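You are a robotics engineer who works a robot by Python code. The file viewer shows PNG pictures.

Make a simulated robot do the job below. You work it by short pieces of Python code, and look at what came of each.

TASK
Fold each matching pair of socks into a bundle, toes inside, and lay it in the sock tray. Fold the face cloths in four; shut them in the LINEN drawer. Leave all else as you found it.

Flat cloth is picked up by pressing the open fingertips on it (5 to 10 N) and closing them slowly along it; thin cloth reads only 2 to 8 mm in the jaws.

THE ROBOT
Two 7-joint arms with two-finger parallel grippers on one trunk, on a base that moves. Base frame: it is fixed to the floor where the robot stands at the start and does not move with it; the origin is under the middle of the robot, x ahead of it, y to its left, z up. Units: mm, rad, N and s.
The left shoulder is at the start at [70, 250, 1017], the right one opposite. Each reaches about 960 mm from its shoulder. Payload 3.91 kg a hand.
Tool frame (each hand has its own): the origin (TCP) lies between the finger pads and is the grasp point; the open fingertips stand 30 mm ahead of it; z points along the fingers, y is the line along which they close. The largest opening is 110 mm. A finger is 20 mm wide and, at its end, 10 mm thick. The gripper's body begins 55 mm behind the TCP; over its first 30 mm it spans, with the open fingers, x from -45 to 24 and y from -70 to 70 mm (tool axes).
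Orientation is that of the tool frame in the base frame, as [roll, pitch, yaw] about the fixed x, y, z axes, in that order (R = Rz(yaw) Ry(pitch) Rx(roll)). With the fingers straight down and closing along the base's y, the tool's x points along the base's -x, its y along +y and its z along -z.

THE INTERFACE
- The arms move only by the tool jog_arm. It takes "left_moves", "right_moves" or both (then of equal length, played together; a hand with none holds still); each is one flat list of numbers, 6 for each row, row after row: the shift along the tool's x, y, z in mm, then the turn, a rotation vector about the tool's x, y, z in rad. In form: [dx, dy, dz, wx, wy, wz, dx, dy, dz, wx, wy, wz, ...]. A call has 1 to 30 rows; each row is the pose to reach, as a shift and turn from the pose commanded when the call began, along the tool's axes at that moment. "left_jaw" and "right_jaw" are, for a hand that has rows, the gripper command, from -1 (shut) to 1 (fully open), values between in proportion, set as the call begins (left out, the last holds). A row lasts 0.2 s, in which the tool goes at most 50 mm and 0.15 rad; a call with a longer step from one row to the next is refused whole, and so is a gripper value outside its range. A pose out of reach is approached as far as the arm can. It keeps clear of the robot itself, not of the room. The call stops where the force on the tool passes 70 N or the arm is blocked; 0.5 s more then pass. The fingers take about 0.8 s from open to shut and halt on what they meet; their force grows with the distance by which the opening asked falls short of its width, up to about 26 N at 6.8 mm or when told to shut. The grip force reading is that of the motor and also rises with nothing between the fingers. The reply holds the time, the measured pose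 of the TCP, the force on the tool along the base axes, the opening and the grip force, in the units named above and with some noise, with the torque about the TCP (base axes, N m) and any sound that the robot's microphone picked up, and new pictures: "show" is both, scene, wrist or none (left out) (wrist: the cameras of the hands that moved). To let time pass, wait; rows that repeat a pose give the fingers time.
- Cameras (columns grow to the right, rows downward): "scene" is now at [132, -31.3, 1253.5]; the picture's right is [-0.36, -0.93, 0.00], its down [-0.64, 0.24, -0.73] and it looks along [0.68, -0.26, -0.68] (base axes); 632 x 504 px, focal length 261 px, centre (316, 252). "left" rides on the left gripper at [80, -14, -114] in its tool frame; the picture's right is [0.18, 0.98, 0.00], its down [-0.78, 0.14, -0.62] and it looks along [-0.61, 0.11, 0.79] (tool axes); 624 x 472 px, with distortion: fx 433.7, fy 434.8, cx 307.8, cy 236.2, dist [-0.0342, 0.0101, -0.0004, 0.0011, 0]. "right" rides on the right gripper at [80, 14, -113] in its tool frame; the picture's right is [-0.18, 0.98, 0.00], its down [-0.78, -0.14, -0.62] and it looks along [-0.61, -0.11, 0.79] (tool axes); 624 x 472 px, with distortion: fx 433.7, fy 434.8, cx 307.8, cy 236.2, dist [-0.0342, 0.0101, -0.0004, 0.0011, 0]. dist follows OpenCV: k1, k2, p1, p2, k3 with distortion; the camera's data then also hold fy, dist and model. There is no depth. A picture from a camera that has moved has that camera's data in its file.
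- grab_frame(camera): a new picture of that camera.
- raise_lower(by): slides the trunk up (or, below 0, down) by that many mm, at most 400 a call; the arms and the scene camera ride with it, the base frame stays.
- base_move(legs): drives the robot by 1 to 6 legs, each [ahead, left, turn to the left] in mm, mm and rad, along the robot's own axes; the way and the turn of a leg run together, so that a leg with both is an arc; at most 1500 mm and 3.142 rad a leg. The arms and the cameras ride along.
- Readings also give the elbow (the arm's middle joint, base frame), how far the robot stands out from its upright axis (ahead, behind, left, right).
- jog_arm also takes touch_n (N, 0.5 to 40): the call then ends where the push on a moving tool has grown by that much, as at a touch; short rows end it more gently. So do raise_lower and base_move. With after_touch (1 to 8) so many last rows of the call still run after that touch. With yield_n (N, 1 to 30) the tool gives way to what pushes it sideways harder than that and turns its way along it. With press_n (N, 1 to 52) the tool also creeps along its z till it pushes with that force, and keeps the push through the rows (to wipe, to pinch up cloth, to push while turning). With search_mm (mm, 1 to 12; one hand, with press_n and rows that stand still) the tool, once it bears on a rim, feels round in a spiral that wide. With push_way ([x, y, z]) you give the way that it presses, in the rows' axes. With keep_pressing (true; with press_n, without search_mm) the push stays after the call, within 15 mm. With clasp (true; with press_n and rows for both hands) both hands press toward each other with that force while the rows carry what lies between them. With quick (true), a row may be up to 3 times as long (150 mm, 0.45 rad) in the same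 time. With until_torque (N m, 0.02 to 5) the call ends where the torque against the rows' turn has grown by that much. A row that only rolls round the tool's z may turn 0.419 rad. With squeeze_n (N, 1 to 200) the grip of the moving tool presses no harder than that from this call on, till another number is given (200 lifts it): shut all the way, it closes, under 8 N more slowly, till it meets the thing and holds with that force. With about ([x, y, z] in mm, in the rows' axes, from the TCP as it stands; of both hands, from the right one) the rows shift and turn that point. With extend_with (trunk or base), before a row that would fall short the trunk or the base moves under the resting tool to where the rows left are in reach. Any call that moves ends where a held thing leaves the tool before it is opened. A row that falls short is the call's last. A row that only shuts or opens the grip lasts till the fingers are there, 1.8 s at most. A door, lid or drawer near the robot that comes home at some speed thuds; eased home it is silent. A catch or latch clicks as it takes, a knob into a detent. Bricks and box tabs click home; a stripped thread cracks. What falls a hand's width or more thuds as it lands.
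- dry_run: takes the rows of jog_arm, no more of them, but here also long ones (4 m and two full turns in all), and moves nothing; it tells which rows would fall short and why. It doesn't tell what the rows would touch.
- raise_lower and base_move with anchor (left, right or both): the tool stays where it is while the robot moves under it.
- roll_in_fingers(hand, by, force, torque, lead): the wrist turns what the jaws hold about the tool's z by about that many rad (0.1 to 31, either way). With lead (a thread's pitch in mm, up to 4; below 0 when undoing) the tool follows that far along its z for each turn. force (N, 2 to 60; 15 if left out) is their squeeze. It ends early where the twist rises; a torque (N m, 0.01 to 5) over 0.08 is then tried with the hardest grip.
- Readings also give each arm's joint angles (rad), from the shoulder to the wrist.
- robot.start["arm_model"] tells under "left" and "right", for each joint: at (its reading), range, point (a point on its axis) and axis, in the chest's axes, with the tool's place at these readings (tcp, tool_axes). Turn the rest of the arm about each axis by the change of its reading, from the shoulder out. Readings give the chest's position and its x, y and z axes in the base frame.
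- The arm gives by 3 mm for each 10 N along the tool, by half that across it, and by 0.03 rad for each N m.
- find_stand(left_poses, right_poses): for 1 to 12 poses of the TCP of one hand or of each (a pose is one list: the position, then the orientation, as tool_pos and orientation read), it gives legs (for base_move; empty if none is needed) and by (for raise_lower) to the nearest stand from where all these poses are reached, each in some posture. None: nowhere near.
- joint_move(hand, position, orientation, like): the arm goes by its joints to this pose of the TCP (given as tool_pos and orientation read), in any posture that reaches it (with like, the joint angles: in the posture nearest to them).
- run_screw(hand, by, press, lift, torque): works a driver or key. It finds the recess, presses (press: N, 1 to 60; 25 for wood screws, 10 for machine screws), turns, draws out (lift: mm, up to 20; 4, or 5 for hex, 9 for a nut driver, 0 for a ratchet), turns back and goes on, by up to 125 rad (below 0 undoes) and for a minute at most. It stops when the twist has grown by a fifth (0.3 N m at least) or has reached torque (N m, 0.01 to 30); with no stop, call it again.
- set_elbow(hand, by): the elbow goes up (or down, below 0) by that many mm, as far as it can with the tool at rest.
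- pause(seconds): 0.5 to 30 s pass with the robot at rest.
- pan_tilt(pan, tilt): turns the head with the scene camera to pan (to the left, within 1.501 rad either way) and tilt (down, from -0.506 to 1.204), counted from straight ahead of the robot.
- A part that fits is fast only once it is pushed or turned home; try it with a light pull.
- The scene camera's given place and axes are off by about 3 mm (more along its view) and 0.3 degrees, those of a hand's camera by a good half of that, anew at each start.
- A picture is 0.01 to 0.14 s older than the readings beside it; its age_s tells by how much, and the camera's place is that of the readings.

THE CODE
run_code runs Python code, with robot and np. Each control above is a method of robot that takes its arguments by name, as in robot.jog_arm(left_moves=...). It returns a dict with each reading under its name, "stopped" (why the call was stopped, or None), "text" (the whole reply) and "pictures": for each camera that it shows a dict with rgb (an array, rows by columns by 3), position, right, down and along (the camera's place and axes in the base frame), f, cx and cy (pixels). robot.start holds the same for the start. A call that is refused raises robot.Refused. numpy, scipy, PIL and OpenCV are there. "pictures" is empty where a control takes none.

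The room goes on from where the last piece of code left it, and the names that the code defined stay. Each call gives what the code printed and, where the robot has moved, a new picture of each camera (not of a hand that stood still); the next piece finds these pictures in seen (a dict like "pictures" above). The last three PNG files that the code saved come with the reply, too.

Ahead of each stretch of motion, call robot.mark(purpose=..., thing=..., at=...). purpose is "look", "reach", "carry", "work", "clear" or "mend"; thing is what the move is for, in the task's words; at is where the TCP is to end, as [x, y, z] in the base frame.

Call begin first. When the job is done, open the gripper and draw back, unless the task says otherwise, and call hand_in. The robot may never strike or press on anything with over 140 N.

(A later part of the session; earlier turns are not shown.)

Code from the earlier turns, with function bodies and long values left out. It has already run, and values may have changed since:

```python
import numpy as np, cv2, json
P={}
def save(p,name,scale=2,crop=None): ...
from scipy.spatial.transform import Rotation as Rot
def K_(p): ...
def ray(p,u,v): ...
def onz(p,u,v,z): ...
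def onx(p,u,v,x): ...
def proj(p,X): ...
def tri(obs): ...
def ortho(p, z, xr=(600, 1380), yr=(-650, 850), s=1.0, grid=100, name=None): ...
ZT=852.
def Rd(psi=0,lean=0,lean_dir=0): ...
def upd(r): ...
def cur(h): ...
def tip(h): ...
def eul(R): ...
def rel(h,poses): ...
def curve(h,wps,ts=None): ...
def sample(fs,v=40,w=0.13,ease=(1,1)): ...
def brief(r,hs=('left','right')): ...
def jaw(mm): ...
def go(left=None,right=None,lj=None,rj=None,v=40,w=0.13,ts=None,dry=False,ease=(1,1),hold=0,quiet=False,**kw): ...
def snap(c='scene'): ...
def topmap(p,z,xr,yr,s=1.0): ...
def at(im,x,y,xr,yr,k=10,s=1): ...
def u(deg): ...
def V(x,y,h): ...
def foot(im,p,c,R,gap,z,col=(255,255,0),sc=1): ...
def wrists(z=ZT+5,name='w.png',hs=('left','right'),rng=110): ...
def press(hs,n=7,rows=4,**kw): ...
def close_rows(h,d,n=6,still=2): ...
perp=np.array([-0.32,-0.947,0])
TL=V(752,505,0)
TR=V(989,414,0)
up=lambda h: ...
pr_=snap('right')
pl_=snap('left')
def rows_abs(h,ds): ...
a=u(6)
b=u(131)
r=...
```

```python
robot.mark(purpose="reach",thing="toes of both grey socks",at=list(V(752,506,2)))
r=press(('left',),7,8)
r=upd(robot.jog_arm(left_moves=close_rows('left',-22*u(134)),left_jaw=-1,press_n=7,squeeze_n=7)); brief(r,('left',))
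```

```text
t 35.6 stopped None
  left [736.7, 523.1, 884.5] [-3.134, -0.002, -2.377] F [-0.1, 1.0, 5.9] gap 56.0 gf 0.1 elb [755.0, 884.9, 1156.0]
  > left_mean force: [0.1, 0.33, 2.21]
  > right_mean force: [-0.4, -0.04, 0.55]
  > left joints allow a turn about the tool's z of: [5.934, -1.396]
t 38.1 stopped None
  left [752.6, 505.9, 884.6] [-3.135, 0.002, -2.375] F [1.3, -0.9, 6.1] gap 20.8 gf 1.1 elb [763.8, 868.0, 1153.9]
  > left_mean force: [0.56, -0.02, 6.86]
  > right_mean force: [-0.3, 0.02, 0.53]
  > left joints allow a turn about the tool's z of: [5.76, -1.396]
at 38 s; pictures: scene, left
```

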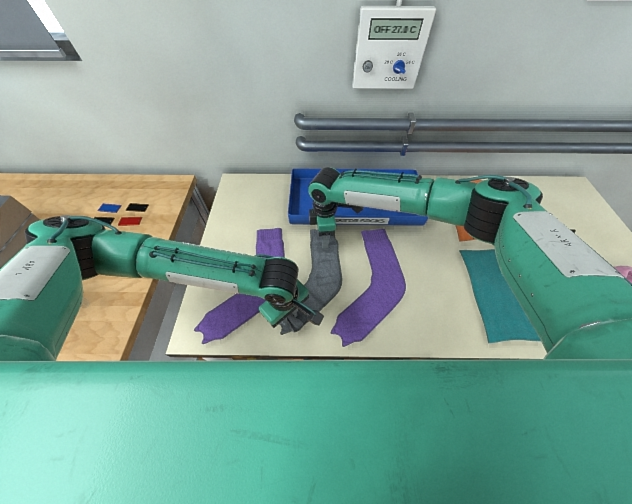

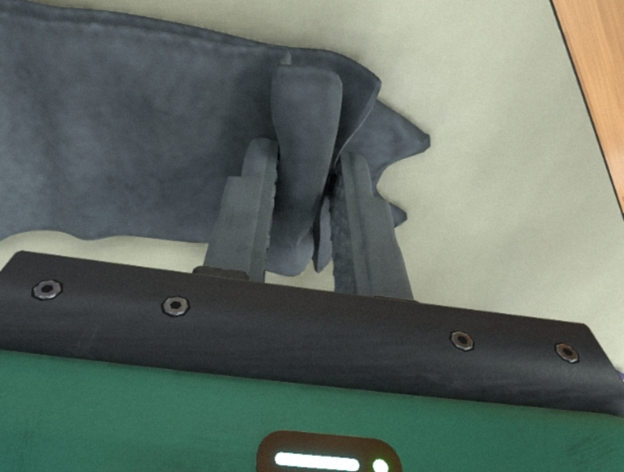

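```python
r=upd(robot.jog_arm(left_moves=close_rows('left',-5*u(134),2,1),left_jaw=-1,press_n=6,squeeze_n=200)); brief(r,('left',))
Fc=np.array([826,427,0.])
def foldpath(h,end,H,psi0,psi1,lean,lean_dir,h_end,lean0=0,lean_from=0.35):
    t0=tip(h); e=np.array([end[0],end[1],ZT+h_end],float); Q=cur(h)[1]
    dQ=Rot.from_matrix(Q@Rd(psi0,lean0,lean_dir).T).as_rotvec()
    def f(s):
        th=np.pi*s; k=0.5*(0.5-0.5*np.cos(th))+0.5*s
        t=t0+(e-t0)*k+up(H*np.sin(th)**0.9 if 0<s<1 else 0)
        q=np.clip((s-lean_from)/(1-lean_from),0,1); q=q*q*(3-2*q)*0.5+0.5*q
        R=Rot.from_rotvec(dQ*(1-s)).as_matrix()@Rd(psi0+(psi1-psi0)*k,lean0+(lean-lean0)*q,lean_dir)
        return t-30*R[:,2],R
    return f
fl=foldpath('left',(925,413),68,44,82,30,172,20)
d=go(left=fl,right=[(V(1012,410,40),Rd(96)),(V(1010,300,100),Rd(96)),(V(1000,200,120),Rd(96))],ts=[0.1,0.4,0.7],v=25,dry=True)
```

```text
t 42.4 stopped None
  left [755.3, 503.5, 884.7] [-3.141, -0.005, -2.379] F [-1.9, 1.1, 7.7] gap 7.7 gf 19.6 elb [766.0, 866.0, 1154.0]
  > left joints allow a turn about the tool's z of: [5.76, -1.396]
16 rows; dry: every row is in reach
at 42 s; pictures: scene, left
```

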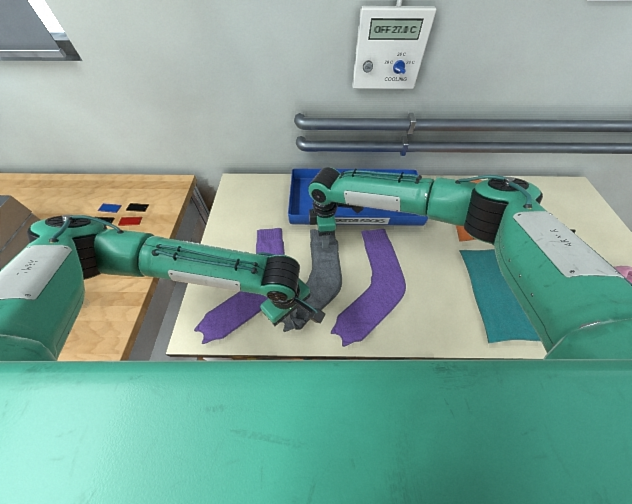

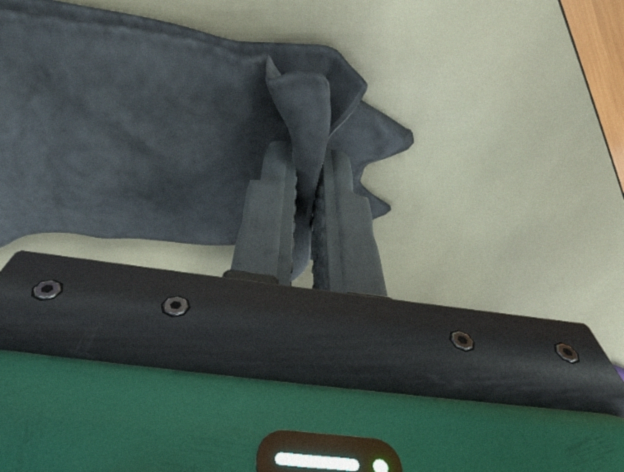

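```python
robot.mark(purpose="work",thing="grey socks: fold toes over onto the legs",at=[940,411,898])
r=go(left=fl,right=[(V(1012,412,40),Rd(96)),(V(1010,320,90),Rd(96)),(V(1005,220,110),Rd(96))],ts=[0.15,0.45,0.8],v=25)
P['s7']=snap(); save(P['s7'],'a.png',4,(230,170,430,370))
```

```text
t 46.4 stopped None
  left [940.5, 411.7, 896.0] [2.621, 0.002, -1.712] F [-0.6, -0.3, 0.4] gap 7.4 gf 18.2 elb [815.9, 689.1, 1154.8]
  right [1005.7, 219.2, 992.3] [3.142, 0.0, -1.468] F [-0.1, 0.2, 0.0] gap 56.3 gf 0.0 elb [769.2, -59.9, 1256.9]
  > left joints allow a turn about the tool's z of: [5.236, -0.524]
  > right joints allow a turn about the tool's z of: [3.84, -2.269]
at 46 s; pictures: scene, right, left, a.png
```

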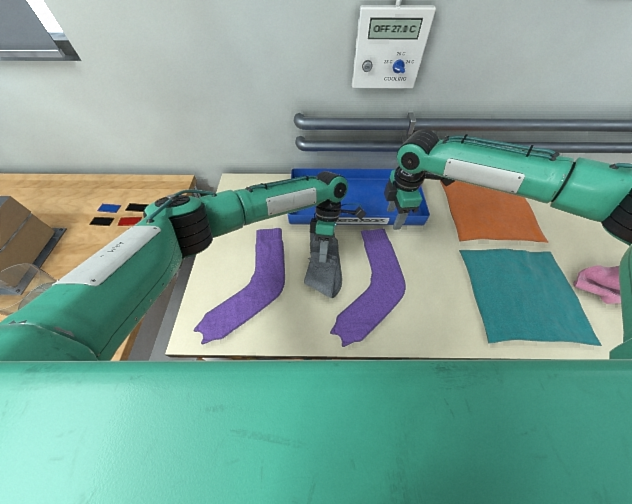

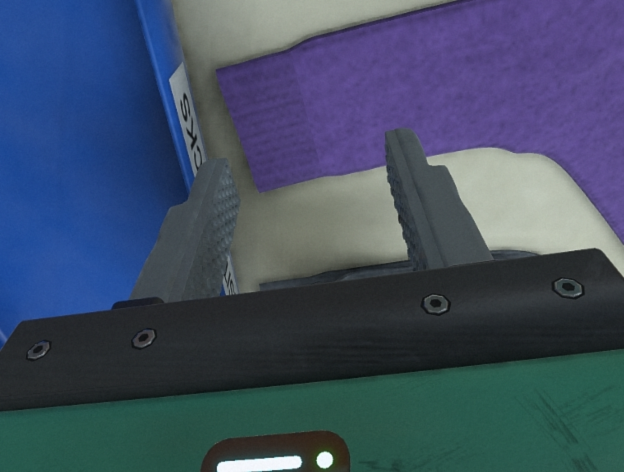

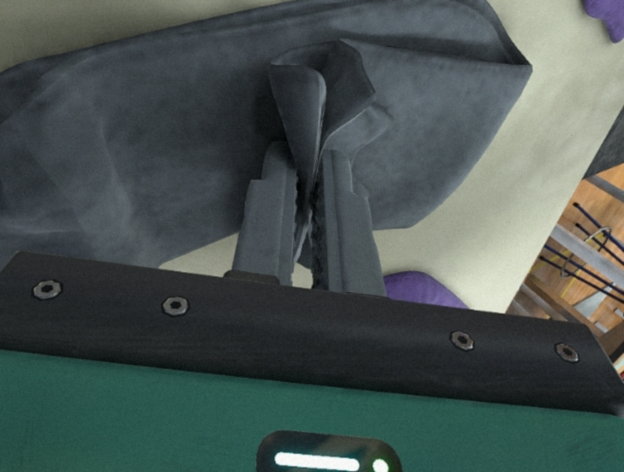

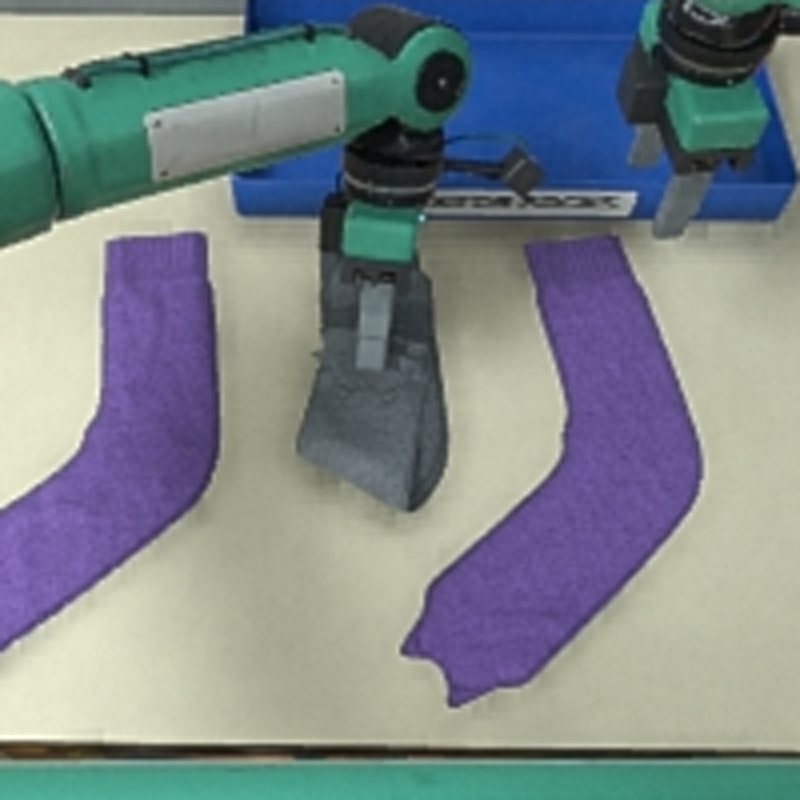

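```python
robot.mark(purpose="reach",thing="cuffs of the grey socks",at=list(V(1018,419,3)))
p,R=cur('left')
r=go(left=[(p-22*R[:,2],R),(p-55*R[:,2]+[8,0,0],Rd(86,20,172)),(V(1008,417,50),Rd(93,5,172)),(V(1018,419,20),Rd(96))],lj=44,v=22)
P['s8']=snap(); save(P['s8'],'a.png',4,(230,170,430,370)); wrists(hs=('left',),rng=130)
```

```text
t 48.5 stopped None
  left [1018.4, 419.0, 901.8] [-3.141, 0.004, -1.461] F [0.1, 0.0, -0.2] gap 44.2 gf 0.1 elb [821.8, 726.1, 1176.0]
  > left joints allow a turn about the tool's z of: [5.76, -0.698]
at 49 s; pictures: scene, left, a.png, w.png
```

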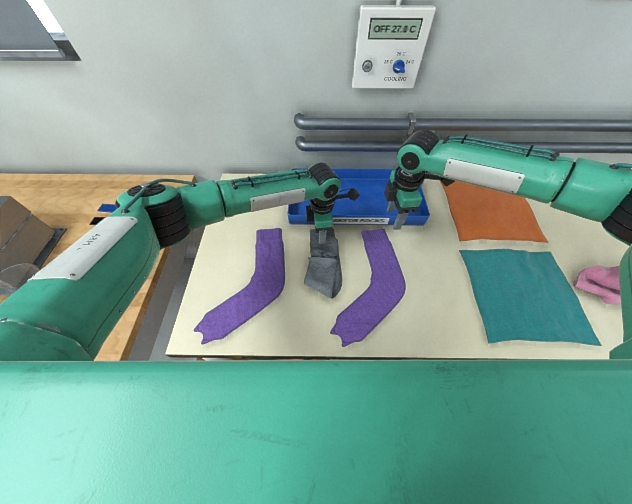

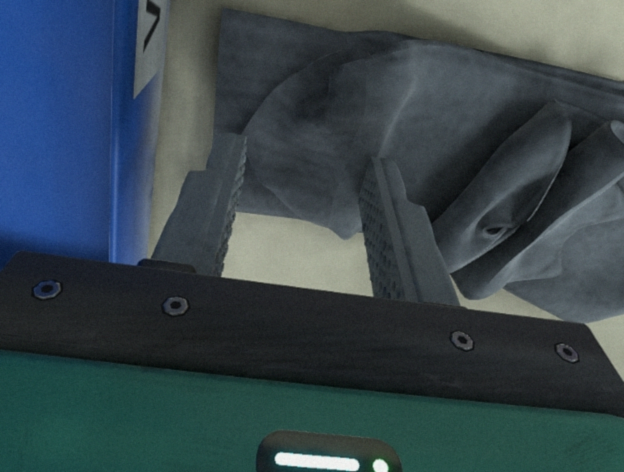

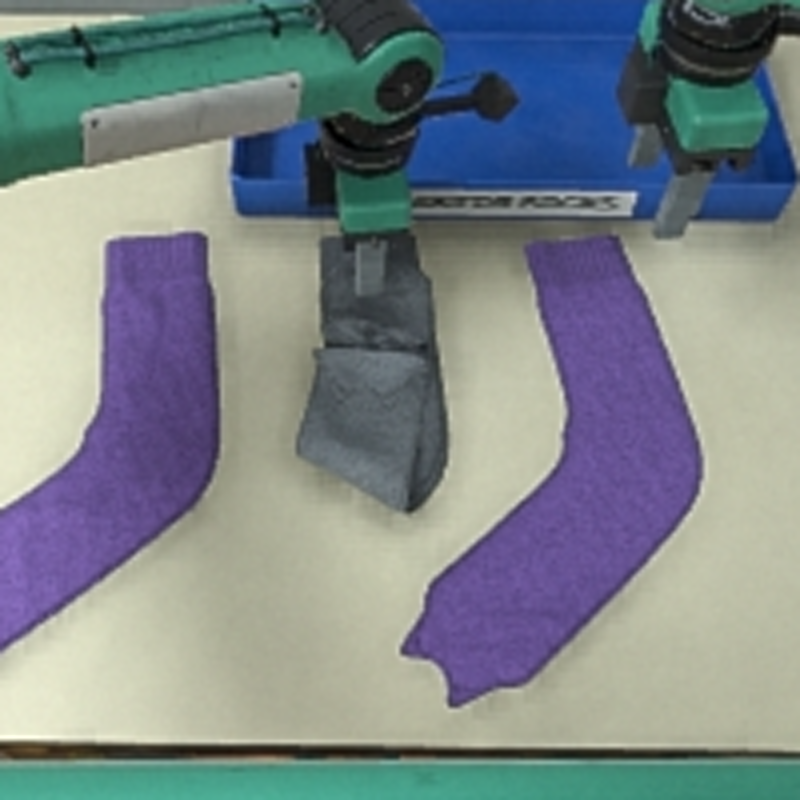

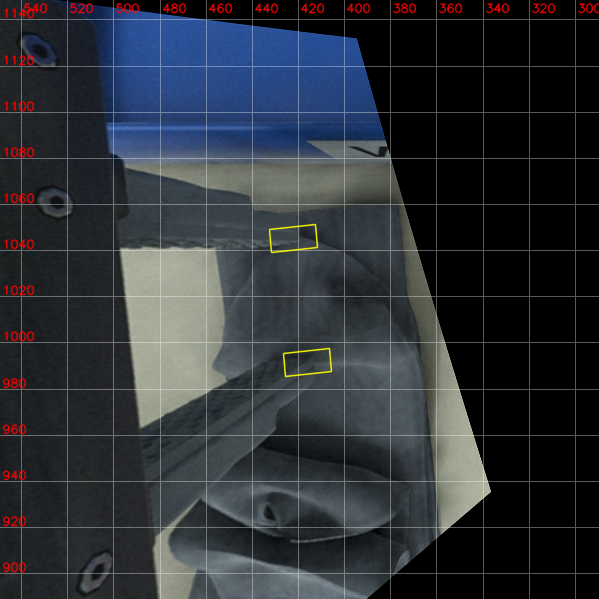

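```python
def pinch(hs,drift,n=7,down=None,rows=7):
    """drift: {hand: horizontal vector of the hand while closing}; down: {hand: shift on the way down}"""
    a={}
    for h in hs:
        d=np.array(down[h],float) if down else np.zeros(3)
        a[h+'_moves']=rows_abs(h,[0.6*d]+[d]*(rows-1))
    r=upd(robot.jog_arm(**a,press_n=n)); brief(r,hs)
    if min(r[h+'_wrist_force'][2] for h in hs)<n-2.5: r=press(hs,n,4)
    a={}
    for h in hs:
        a[h+'_moves']=close_rows(h,drift[h],5,2); a[h+'_jaw']=-1
    r=upd(robot.jog_arm(**a,press_n=n,squeeze_n=20)); brief(r,hs)
    return r
r=pinch(('left',),{'left':-17*u(6)},n=8,down={'left':[4,-4,-9]})
```

```text
t 50.1 stopped None
  left [1022.0, 415.1, 887.4] [3.136, 0.003, -1.461] F [-1.0, 1.1, 8.0] gap 44.5 gf 0.9 elb [819.9, 716.0, 1167.9]
  > left_mean force: [-0.59, 1.02, 8.24]
  > right_mean force: [-0.11, -0.02, 0.01]
  > left joints allow a turn about the tool's z of: [5.76, -0.349]
t 51.7 stopped None
  left [1005.7, 413.5, 887.3] [-3.14, 0.0, -1.461] F [0.9, 0.9, 7.9] gap 8.6 gf 17.3 elb [818.0, 725.1, 1165.2]
  > left_mean force: [1.13, 0.94, 7.45]
  > right_mean force: [-0.1, -0.01, 0.01]
  > left joints allow a turn about the tool's z of: [5.76, -0.698]
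at 52 s; pictures: scene, left
```

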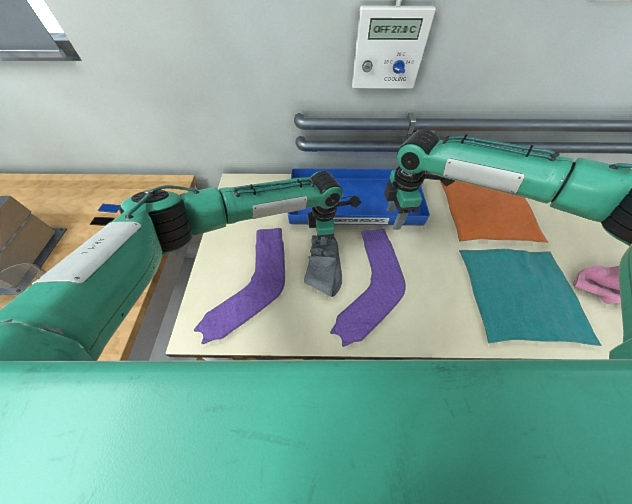

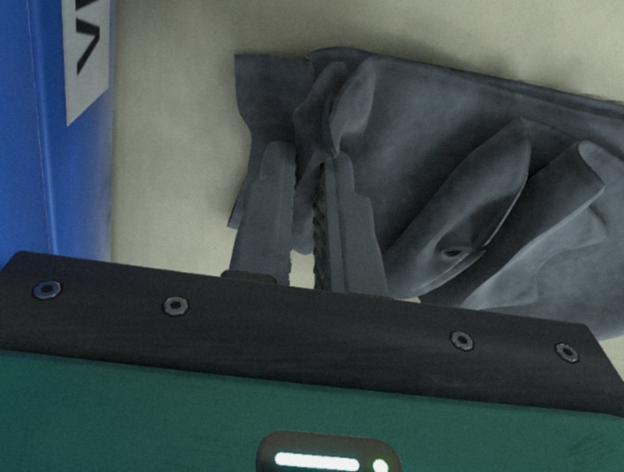

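```python
robot.mark(purpose="work",thing="grey socks: fold cuffs over the toes",at=[835,413,908])
fl=foldpath('left',(852,413),60,96,90,35,0,32)
r=go(left=fl,v=22,squeeze_n=200)
P['s9']=snap(); save(P['s9'],'a.png',4,(230,170,430,370)); wrists(z=ZT+20,hs=('left',),rng=130)
```

```text
t 54.7 stopped None
  left [833.2, 412.9, 905.5] [-2.533, 0.002, -1.568] F [-0.1, 0.1, 0.2] gap 8.0 gf 16.2 elb [688.9, 778.0, 1009.9]
  > left joints allow a turn about the tool's z of: [6.283, -0.873]
at 55 s; pictures: scene, left, a.png, w.png
```

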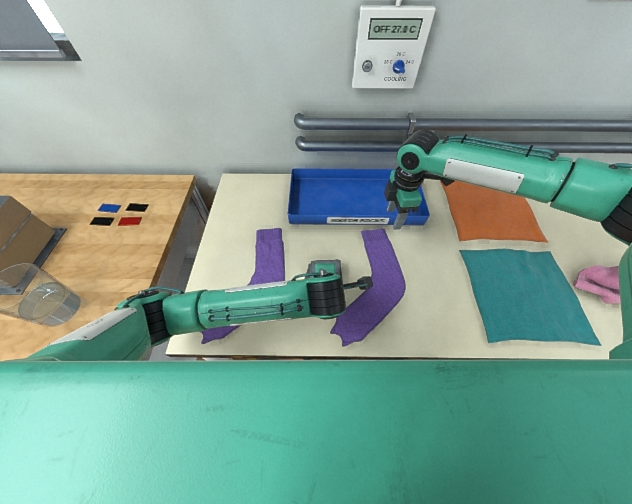

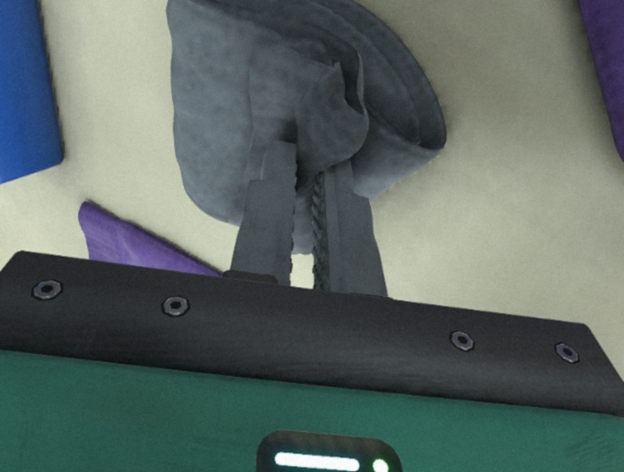

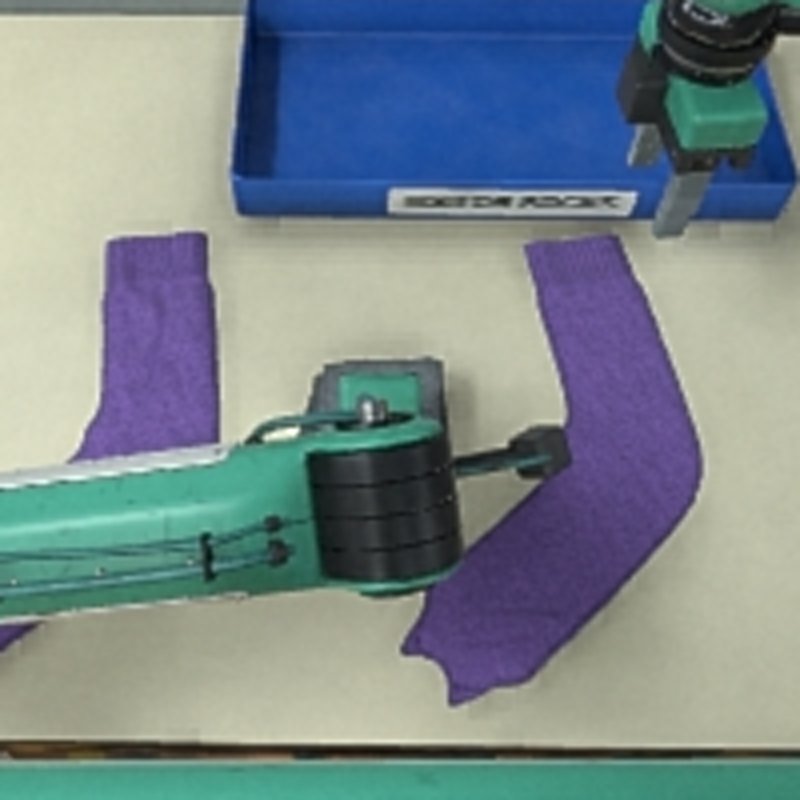

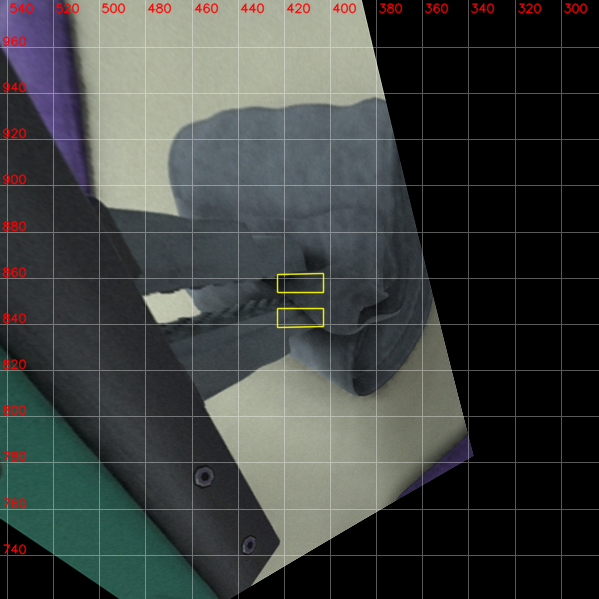

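```python
robot.mark(purpose="clear",thing="grey sock bundle",at=list(V(812,415,85)))
p,R=cur('left')
r=go(left=[(p-20*R[:,2],R),(p-50*R[:,2]+[0,0,6],Rd(84,28,0)),(V(815,415,95),Rd(50,12,0)),(V(850,416,90),Rd(0))],lj=40,v=30,w=0.14)
P['s10']=snap(); save(P['s10'],'a.png',4,(230,170,430,370)); wrists(z=ZT+20,hs=('left',),rng=130)
```

```text
t 58.6 stopped None
  left [851.2, 416.4, 971.4] [-3.14, -0.003, 3.14] F [-0.4, 0.2, -0.1] gap 40.0 gf 0.2 elb [782.9, 779.1, 1115.9]
  > left joints allow a turn about the tool's z of: [4.538, -1.745]
at 59 s; pictures: scene, left, a.png, w.png
```

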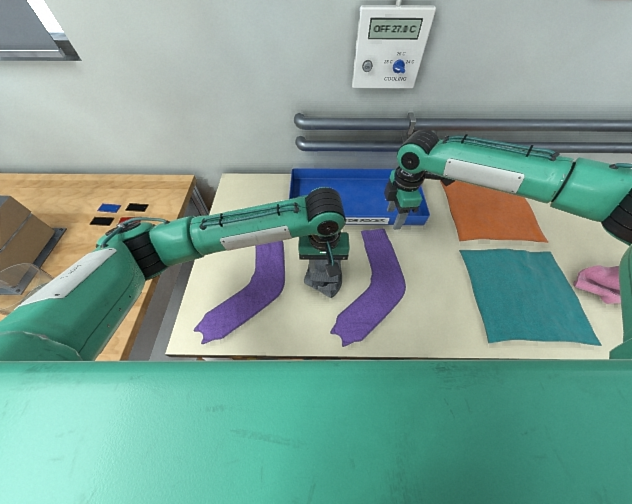

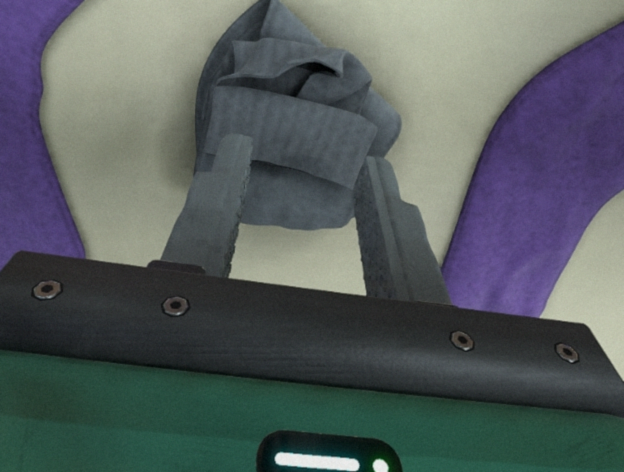

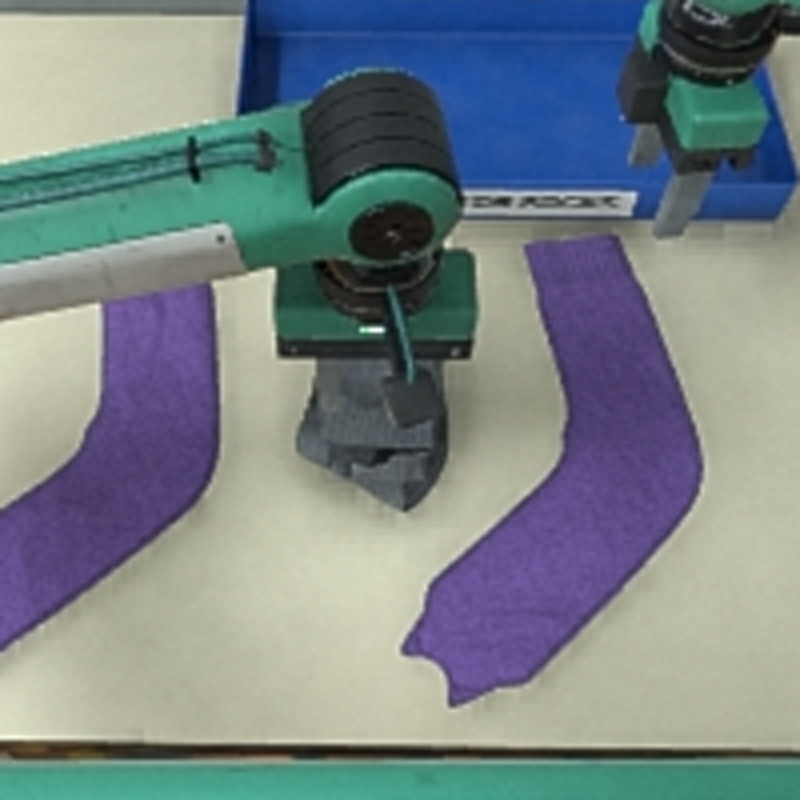

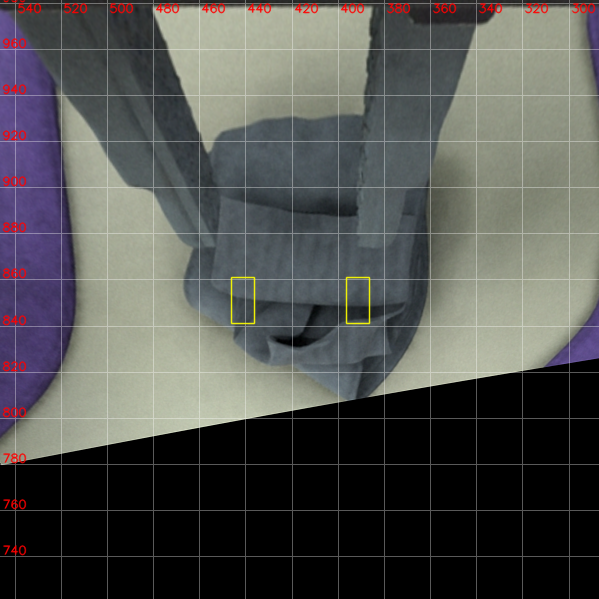

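```python
robot.mark(purpose="reach",thing="grey sock bundle",at=list(V(884,409,1)))
r=go(left=[(V(876,410,58),Rd(0)),(V(884,409,30),Rd(0)),(V(884,409,6),Rd(0))],lj=110,v=18)
r=press(('left',),3,4)
P['w1']=snap('left'); save(P['w1'],'a.png',1)
r=upd(robot.jog_arm(left_moves=[0.]*6*6,left_jaw=-1,press_n=3,squeeze_n=9)); brief(r,('left',))
```

```text
t 60.5 stopped None
  left [884.1, 408.8, 888.4] [3.141, 0.0, 3.14] F [0.0, 0.2, 0.0] gap 110.1 gf 0.0 elb [772.0, 764.0, 1092.9]
  > left joints allow a turn about the tool's z of: [4.538, -2.269]
t 61.6 stopped None
  left [884.2, 408.0, 883.6] [3.141, 0.0, 3.141] F [0.1, -0.3, -0.1] gap 110.1 gf 0.1 elb [771.2, 762.9, 1091.1]
  > left_mean force: [0.04, 0.03, -0.21]
  > right_mean force: [0.02, -0.02, 0.24]
  > left joints allow a turn about the tool's z of: [4.538, -2.269]
t 68.2 stopped None
  left [883.5, 408.2, 881.8] [3.14, 0.0, 3.14] F [0.1, -0.7, 2.9] gap 36.5 gf 4.7 elb [770.1, 763.0, 1090.2]
  > left_mean force: [0.03, -0.66, 3.01]
  > right_mean force: [-0.03, -0.05, 0.21]
  > left joints allow a turn about the tool's z of: [4.538, -2.269]
at 68 s; pictures: scene, left, a.png
```

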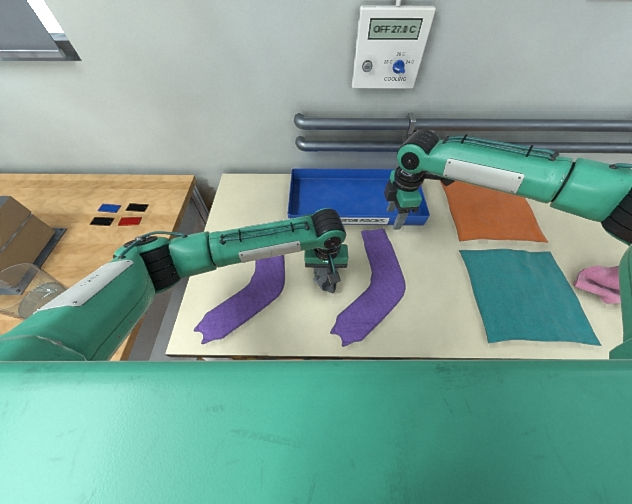

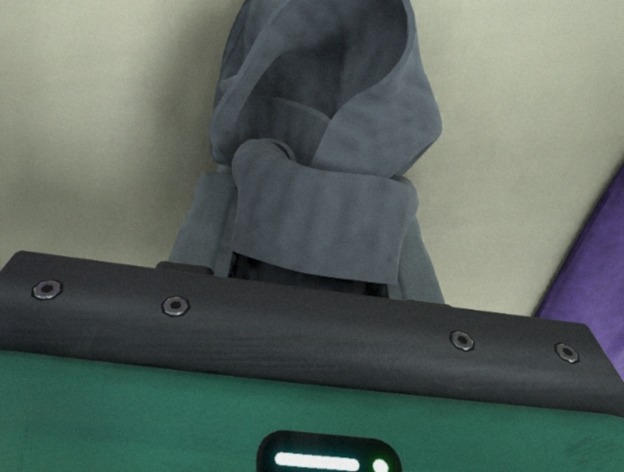

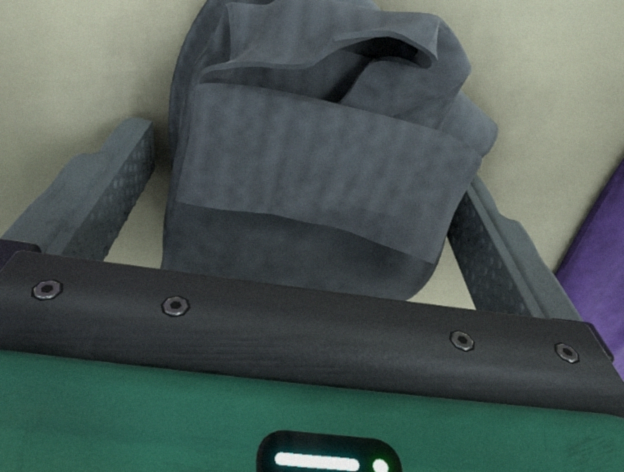

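```python
def T(x,y,h,R): return (np.array([x,y,ZT+h],float)-30*R[:,2],R)   # pose from fingertip place
robot.mark(purpose="carry",thing="grey sock bundle to the sock tray",at=[1170,420,890])
wp=[T(886,409,60,Rd(0)),T(930,411,130,Rd(0,5,0)),T(1090,418,135,Rd(0,18,0)),T(1160,420,100,Rd(0,22,0))]
d=go(left=wp+[T(1182,420,10,Rd(0,22,0))],dry=True)
r=go(left=wp,v=32)
save(snap(),'a.png',4,(230,130,430,330))
```

```text
15 rows; dry: every row is in reach
t 71.8 stopped None
  left [1148.7, 420.7, 979.7] [-3.138, 0.385, -3.14] F [0.0, 0.3, -0.5] gap 25.6 gf 7.2 elb [827.0, 698.9, 1181.1]
  > left joints allow a turn about the tool's z of: [4.014, -2.618]
at 72 s; pictures: scene, left, a.png
```

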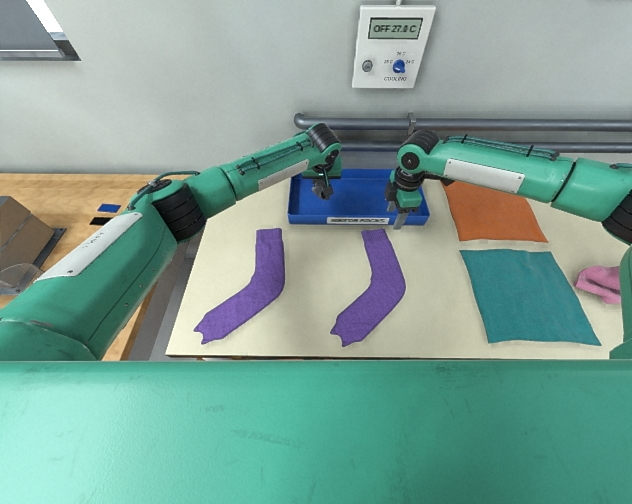

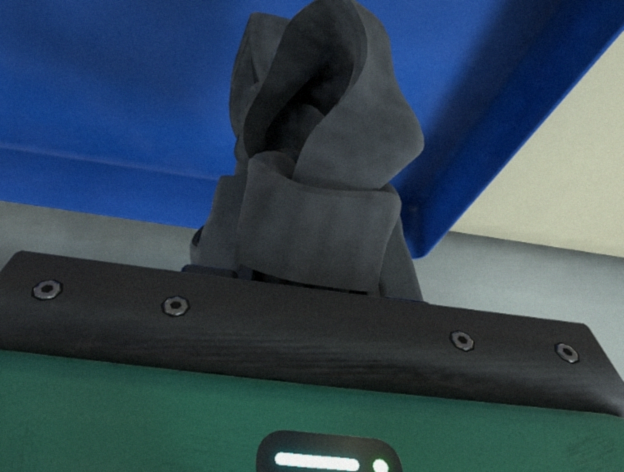

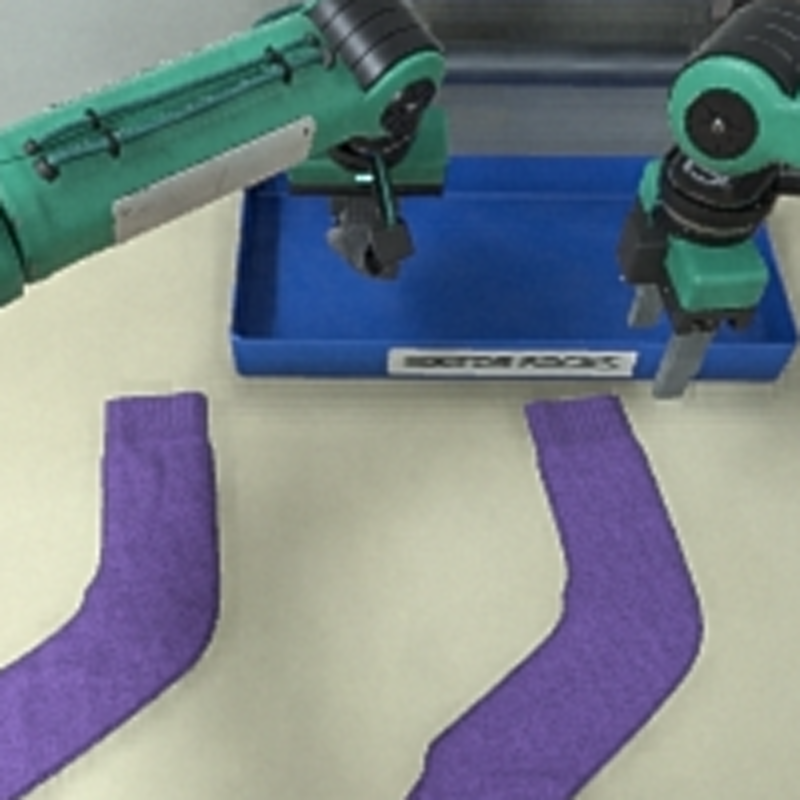

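```python
r=go(left=[T(1178,420,50,Rd(0,22,0)),T(1187,420,16,Rd(0,22,0))],v=20)
robot.mark(purpose="clear",thing="grey sock bundle",at=[1100,420,1000])
r=upd(robot.jog_arm(left_moves=[0.]*6*3,left_jaw=jaw(96),squeeze_n=200)); brief(r,('left',))
r=go(left=[T(1165,420,75,Rd(0,22,0)),T(1110,420,125,Rd(0,18,0))],v=30)
save(snap(),'a.png',4,(230,130,430,330))
```

```text
t 73.9 stopped None
  left [1176.3, 420.3, 895.3] [3.135, 0.382, 3.14] F [0.0, -0.4, 0.9] gap 25.6 gf 7.7 elb [814.0, 642.0, 1155.0]
  > left joints allow a turn about the tool's z of: [3.84, -2.269]
t 75.7 stopped None
  left [1176.1, 420.2, 895.4] [3.136, 0.384, 3.14] F [0.0, -0.1, 0.3] gap 95.7 gf 0.1 elb [813.9, 642.8, 1155.0]
  > left_mean force: [0.03, -0.09, 0.34]
  > right_mean force: [-0.12, -0.19, 0.05]
  > left joints allow a turn about the tool's z of: [3.84, -2.269]
t 77.8 stopped None
  left [1100.0, 420.6, 1006.0] [-3.14, 0.319, -3.141] F [0.2, -0.4, 0.2] gap 95.7 gf 0.0 elb [824.1, 727.0, 1183.0]
  > left joints allow a turn about the tool's z of: [4.189, -2.443]
at 78 s; pictures: scene, left, a.png
```

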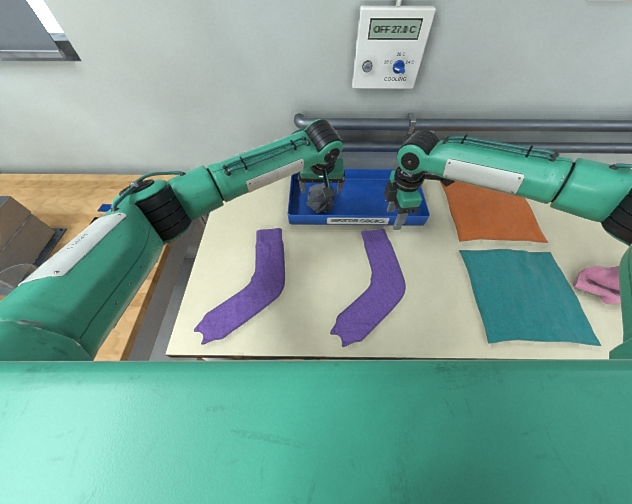

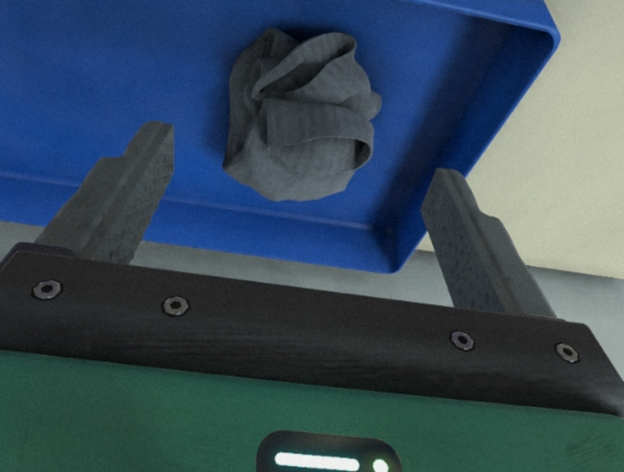

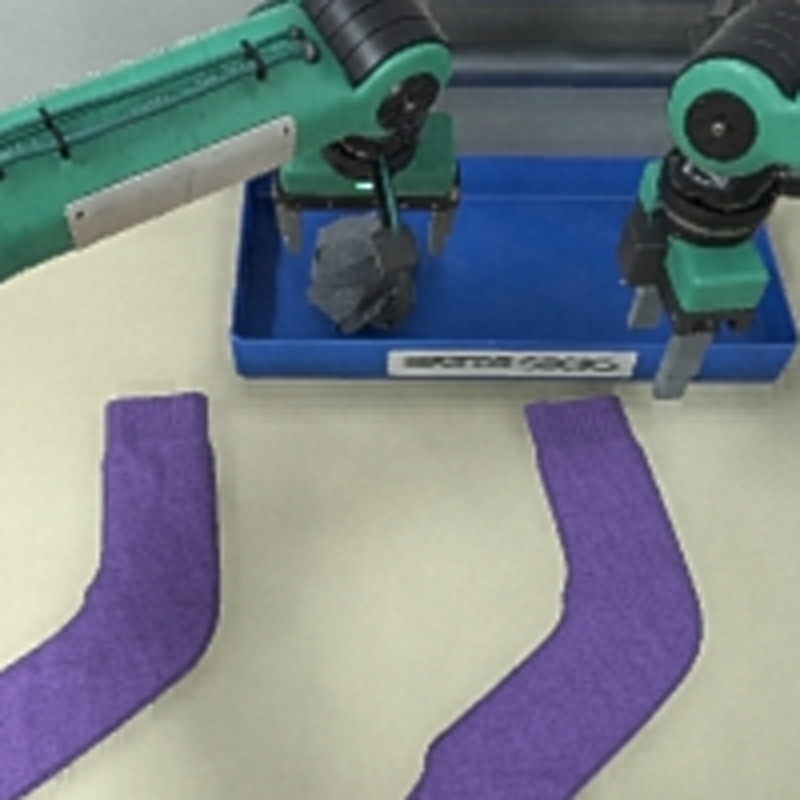

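```python
P['s11']=snap()
robot.mark(purpose="reach",thing="right purple sock (toe and cuff)",at=list(V(737,340,3)))
r=go(left=[T(930,385,125,Rd(20,8,0)),(V(760,346,65),Rd(42)),(V(737,340,16),Rd(44))],
     right=[(V(1008,232,85),Rd(96)),(V(1011,244,45),Rd(96)),(V(1011,246,16),Rd(97))],lj=56,rj=56,ts=[0.42,0.85,1],v=42)
wrists()
```

```text
t 81.4 stopped None
  left [737.2, 339.8, 899.2] [3.142, 0.0, -2.377] F [-0.2, 0.2, -0.2] gap 55.7 gf 0.1 elb [747.8, 708.9, 1051.0]
  right [1011.1, 245.1, 898.0] [3.138, 0.004, -1.443] F [-0.1, 0.0, 0.0] gap 56.3 gf 0.0 elb [782.0, -24.1, 1207.9]
  > left joints allow a turn about the tool's z of: [5.76, -1.047]
  > right joints allow a turn about the tool's z of: [3.84, -2.269]
at 81 s; pictures: scene, right, left, w.png
```

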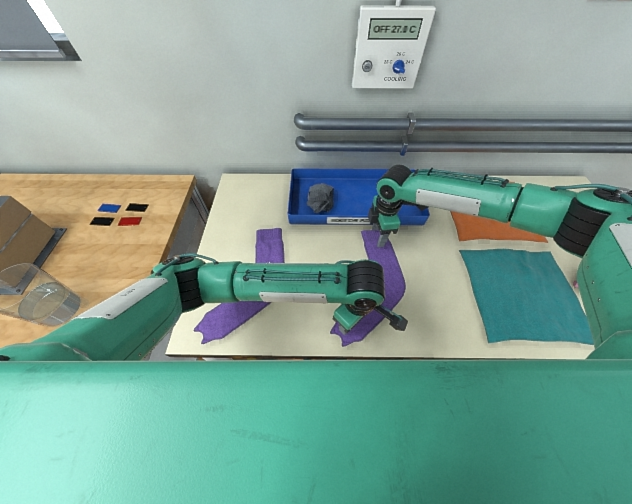

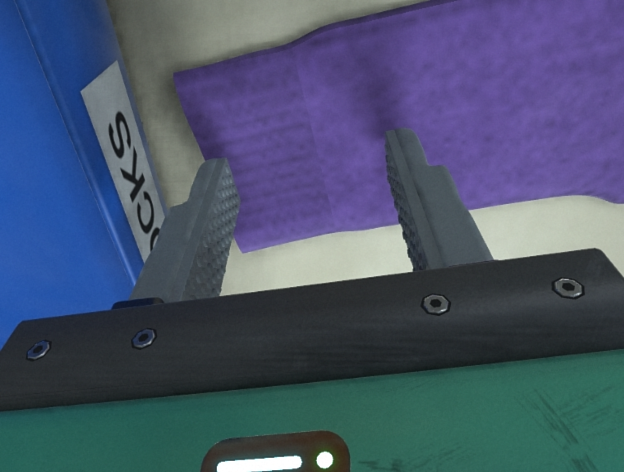

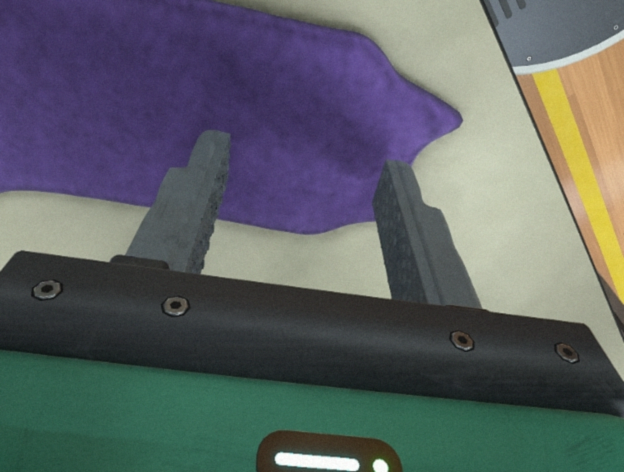

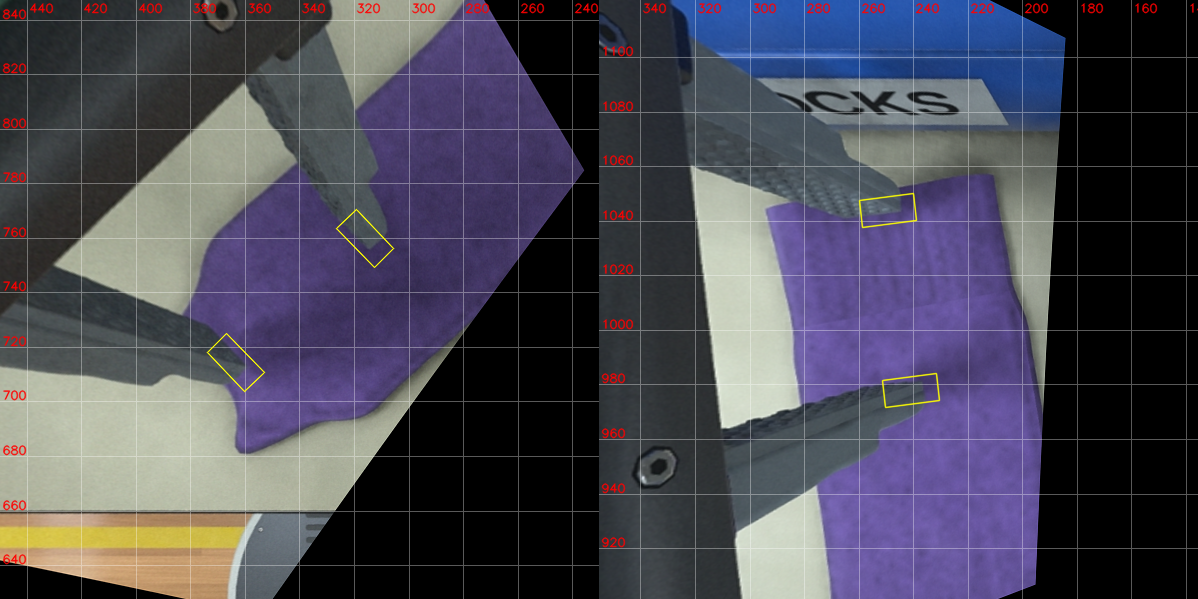

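```python
print('glass',onz(P['s11'],50,304,852))
r=pinch(('left','right'),{'left':-22*u(134),'right':-22*u(7)},n=7,down={'left':[0,0,-13],'right':[0,1,-13]})
```

```text
glass [ 782.6 1174.1  852. ]
t 83.0 stopped None
  left [737.5, 338.9, 882.9] [-3.14, 0.002, -2.376] F [0.1, 1.1, 7.2] gap 55.7 gf 0.1 elb [743.1, 708.9, 1046.0]
  right [1011.5, 246.2, 882.5] [-3.138, 0.002, -1.445] F [-0.5, -1.5, 7.3] gap 56.0 gf 0.0 elb [782.0, -18.9, 1198.9]
  > left_mean force: [0.51, 0.96, 8.14]
  > right_mean force: [-0.47, -1.48, 8.27]
  > left joints allow a turn about the tool's z of: [5.76, -1.222]
  > right joints allow a turn about the tool's z of: [3.84, -2.269]
t 84.9 stopped None
  left [752.6, 323.4, 883.2] [-3.14, -0.005, -2.377] F [0.4, 0.2, 7.3] gap 3.5 gf 25.5 elb [747.1, 694.9, 1048.9]
  right [990.1, 244.2, 882.5] [-3.138, 0.003, -1.442] F [0.5, 0.5, 6.7] gap 4.2 gf 25.4 elb [773.1, -32.0, 1199.0]
  > left_mean force: [-0.14, 0.46, 6.74]
  > right_mean force: [0.48, 0.28, 7.6]
  > left joints allow a turn about the tool's z of: [5.585, -1.222]
  > right joints allow a turn about the tool's z of: [3.84, -2.269]
at 85 s; pictures: scene, right, left
```

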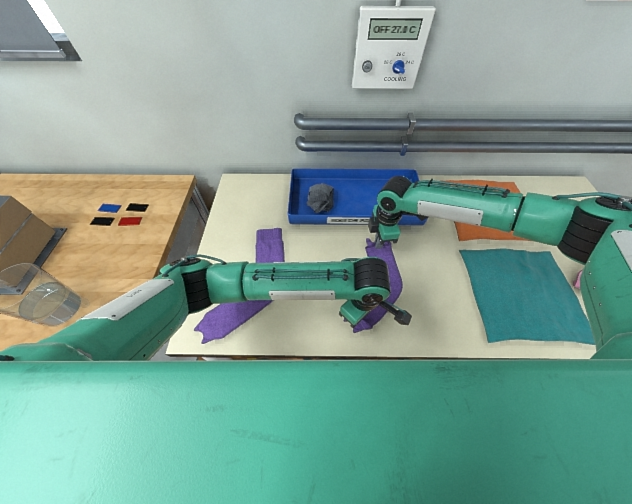

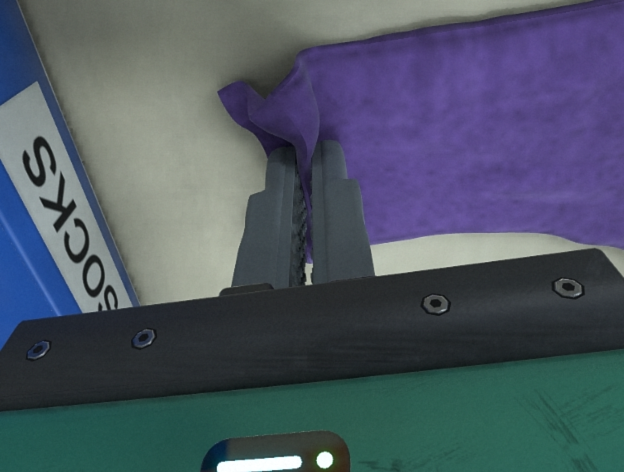

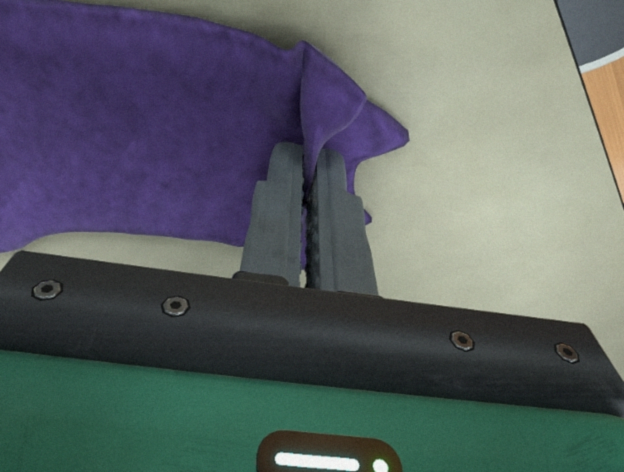

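```python
TL=V(754,678,0);TR=V(988,586,0)
robot.mark(purpose="carry",thing="purple sock onto its mate",at=list(TL+up(7)))
pl=cur('left')[0];pr=cur('right')[0]
def carry(p,Tg): return [(p+up(60)+[0,8,0],None),(p+up(115)+[0,90,0],None),(Tg+85*perp+up(115),None),(Tg+57*perp+up(75),None),(Tg+25*perp+up(35),None),(Tg+up(7),None)]
go(left=carry(pl,TL),right=carry(pr,TR),v=24,dry=True)
r=go(left=carry(pl,TL),right=carry(pr,TR),v=22,squeeze_n=200)
save(snap(),'a.png',4,(170,170,370,370)); wrists(rng=150)
```

```text
23 rows; dry: every row is in reach
t 91.1 stopped None
  left [752.3, 678.0, 887.6] [3.14, 0.0, -2.375] F [0.0, 0.1, 1.3] gap 3.2 gf 25.8 elb [616.9, 1012.1, 1162.8]
  right [987.9, 587.6, 886.5] [3.14, 0.002, -1.442] F [-0.4, -1.5, 5.3] gap 4.2 gf 24.8 elb [821.0, 268.0, 1176.1]
  > left joints allow a turn about the tool's z of: [5.411, -1.047]
  > right joints allow a turn about the tool's z of: [3.665, -2.443]
at 91 s; pictures: scene, right, left, a.png, w.png
```

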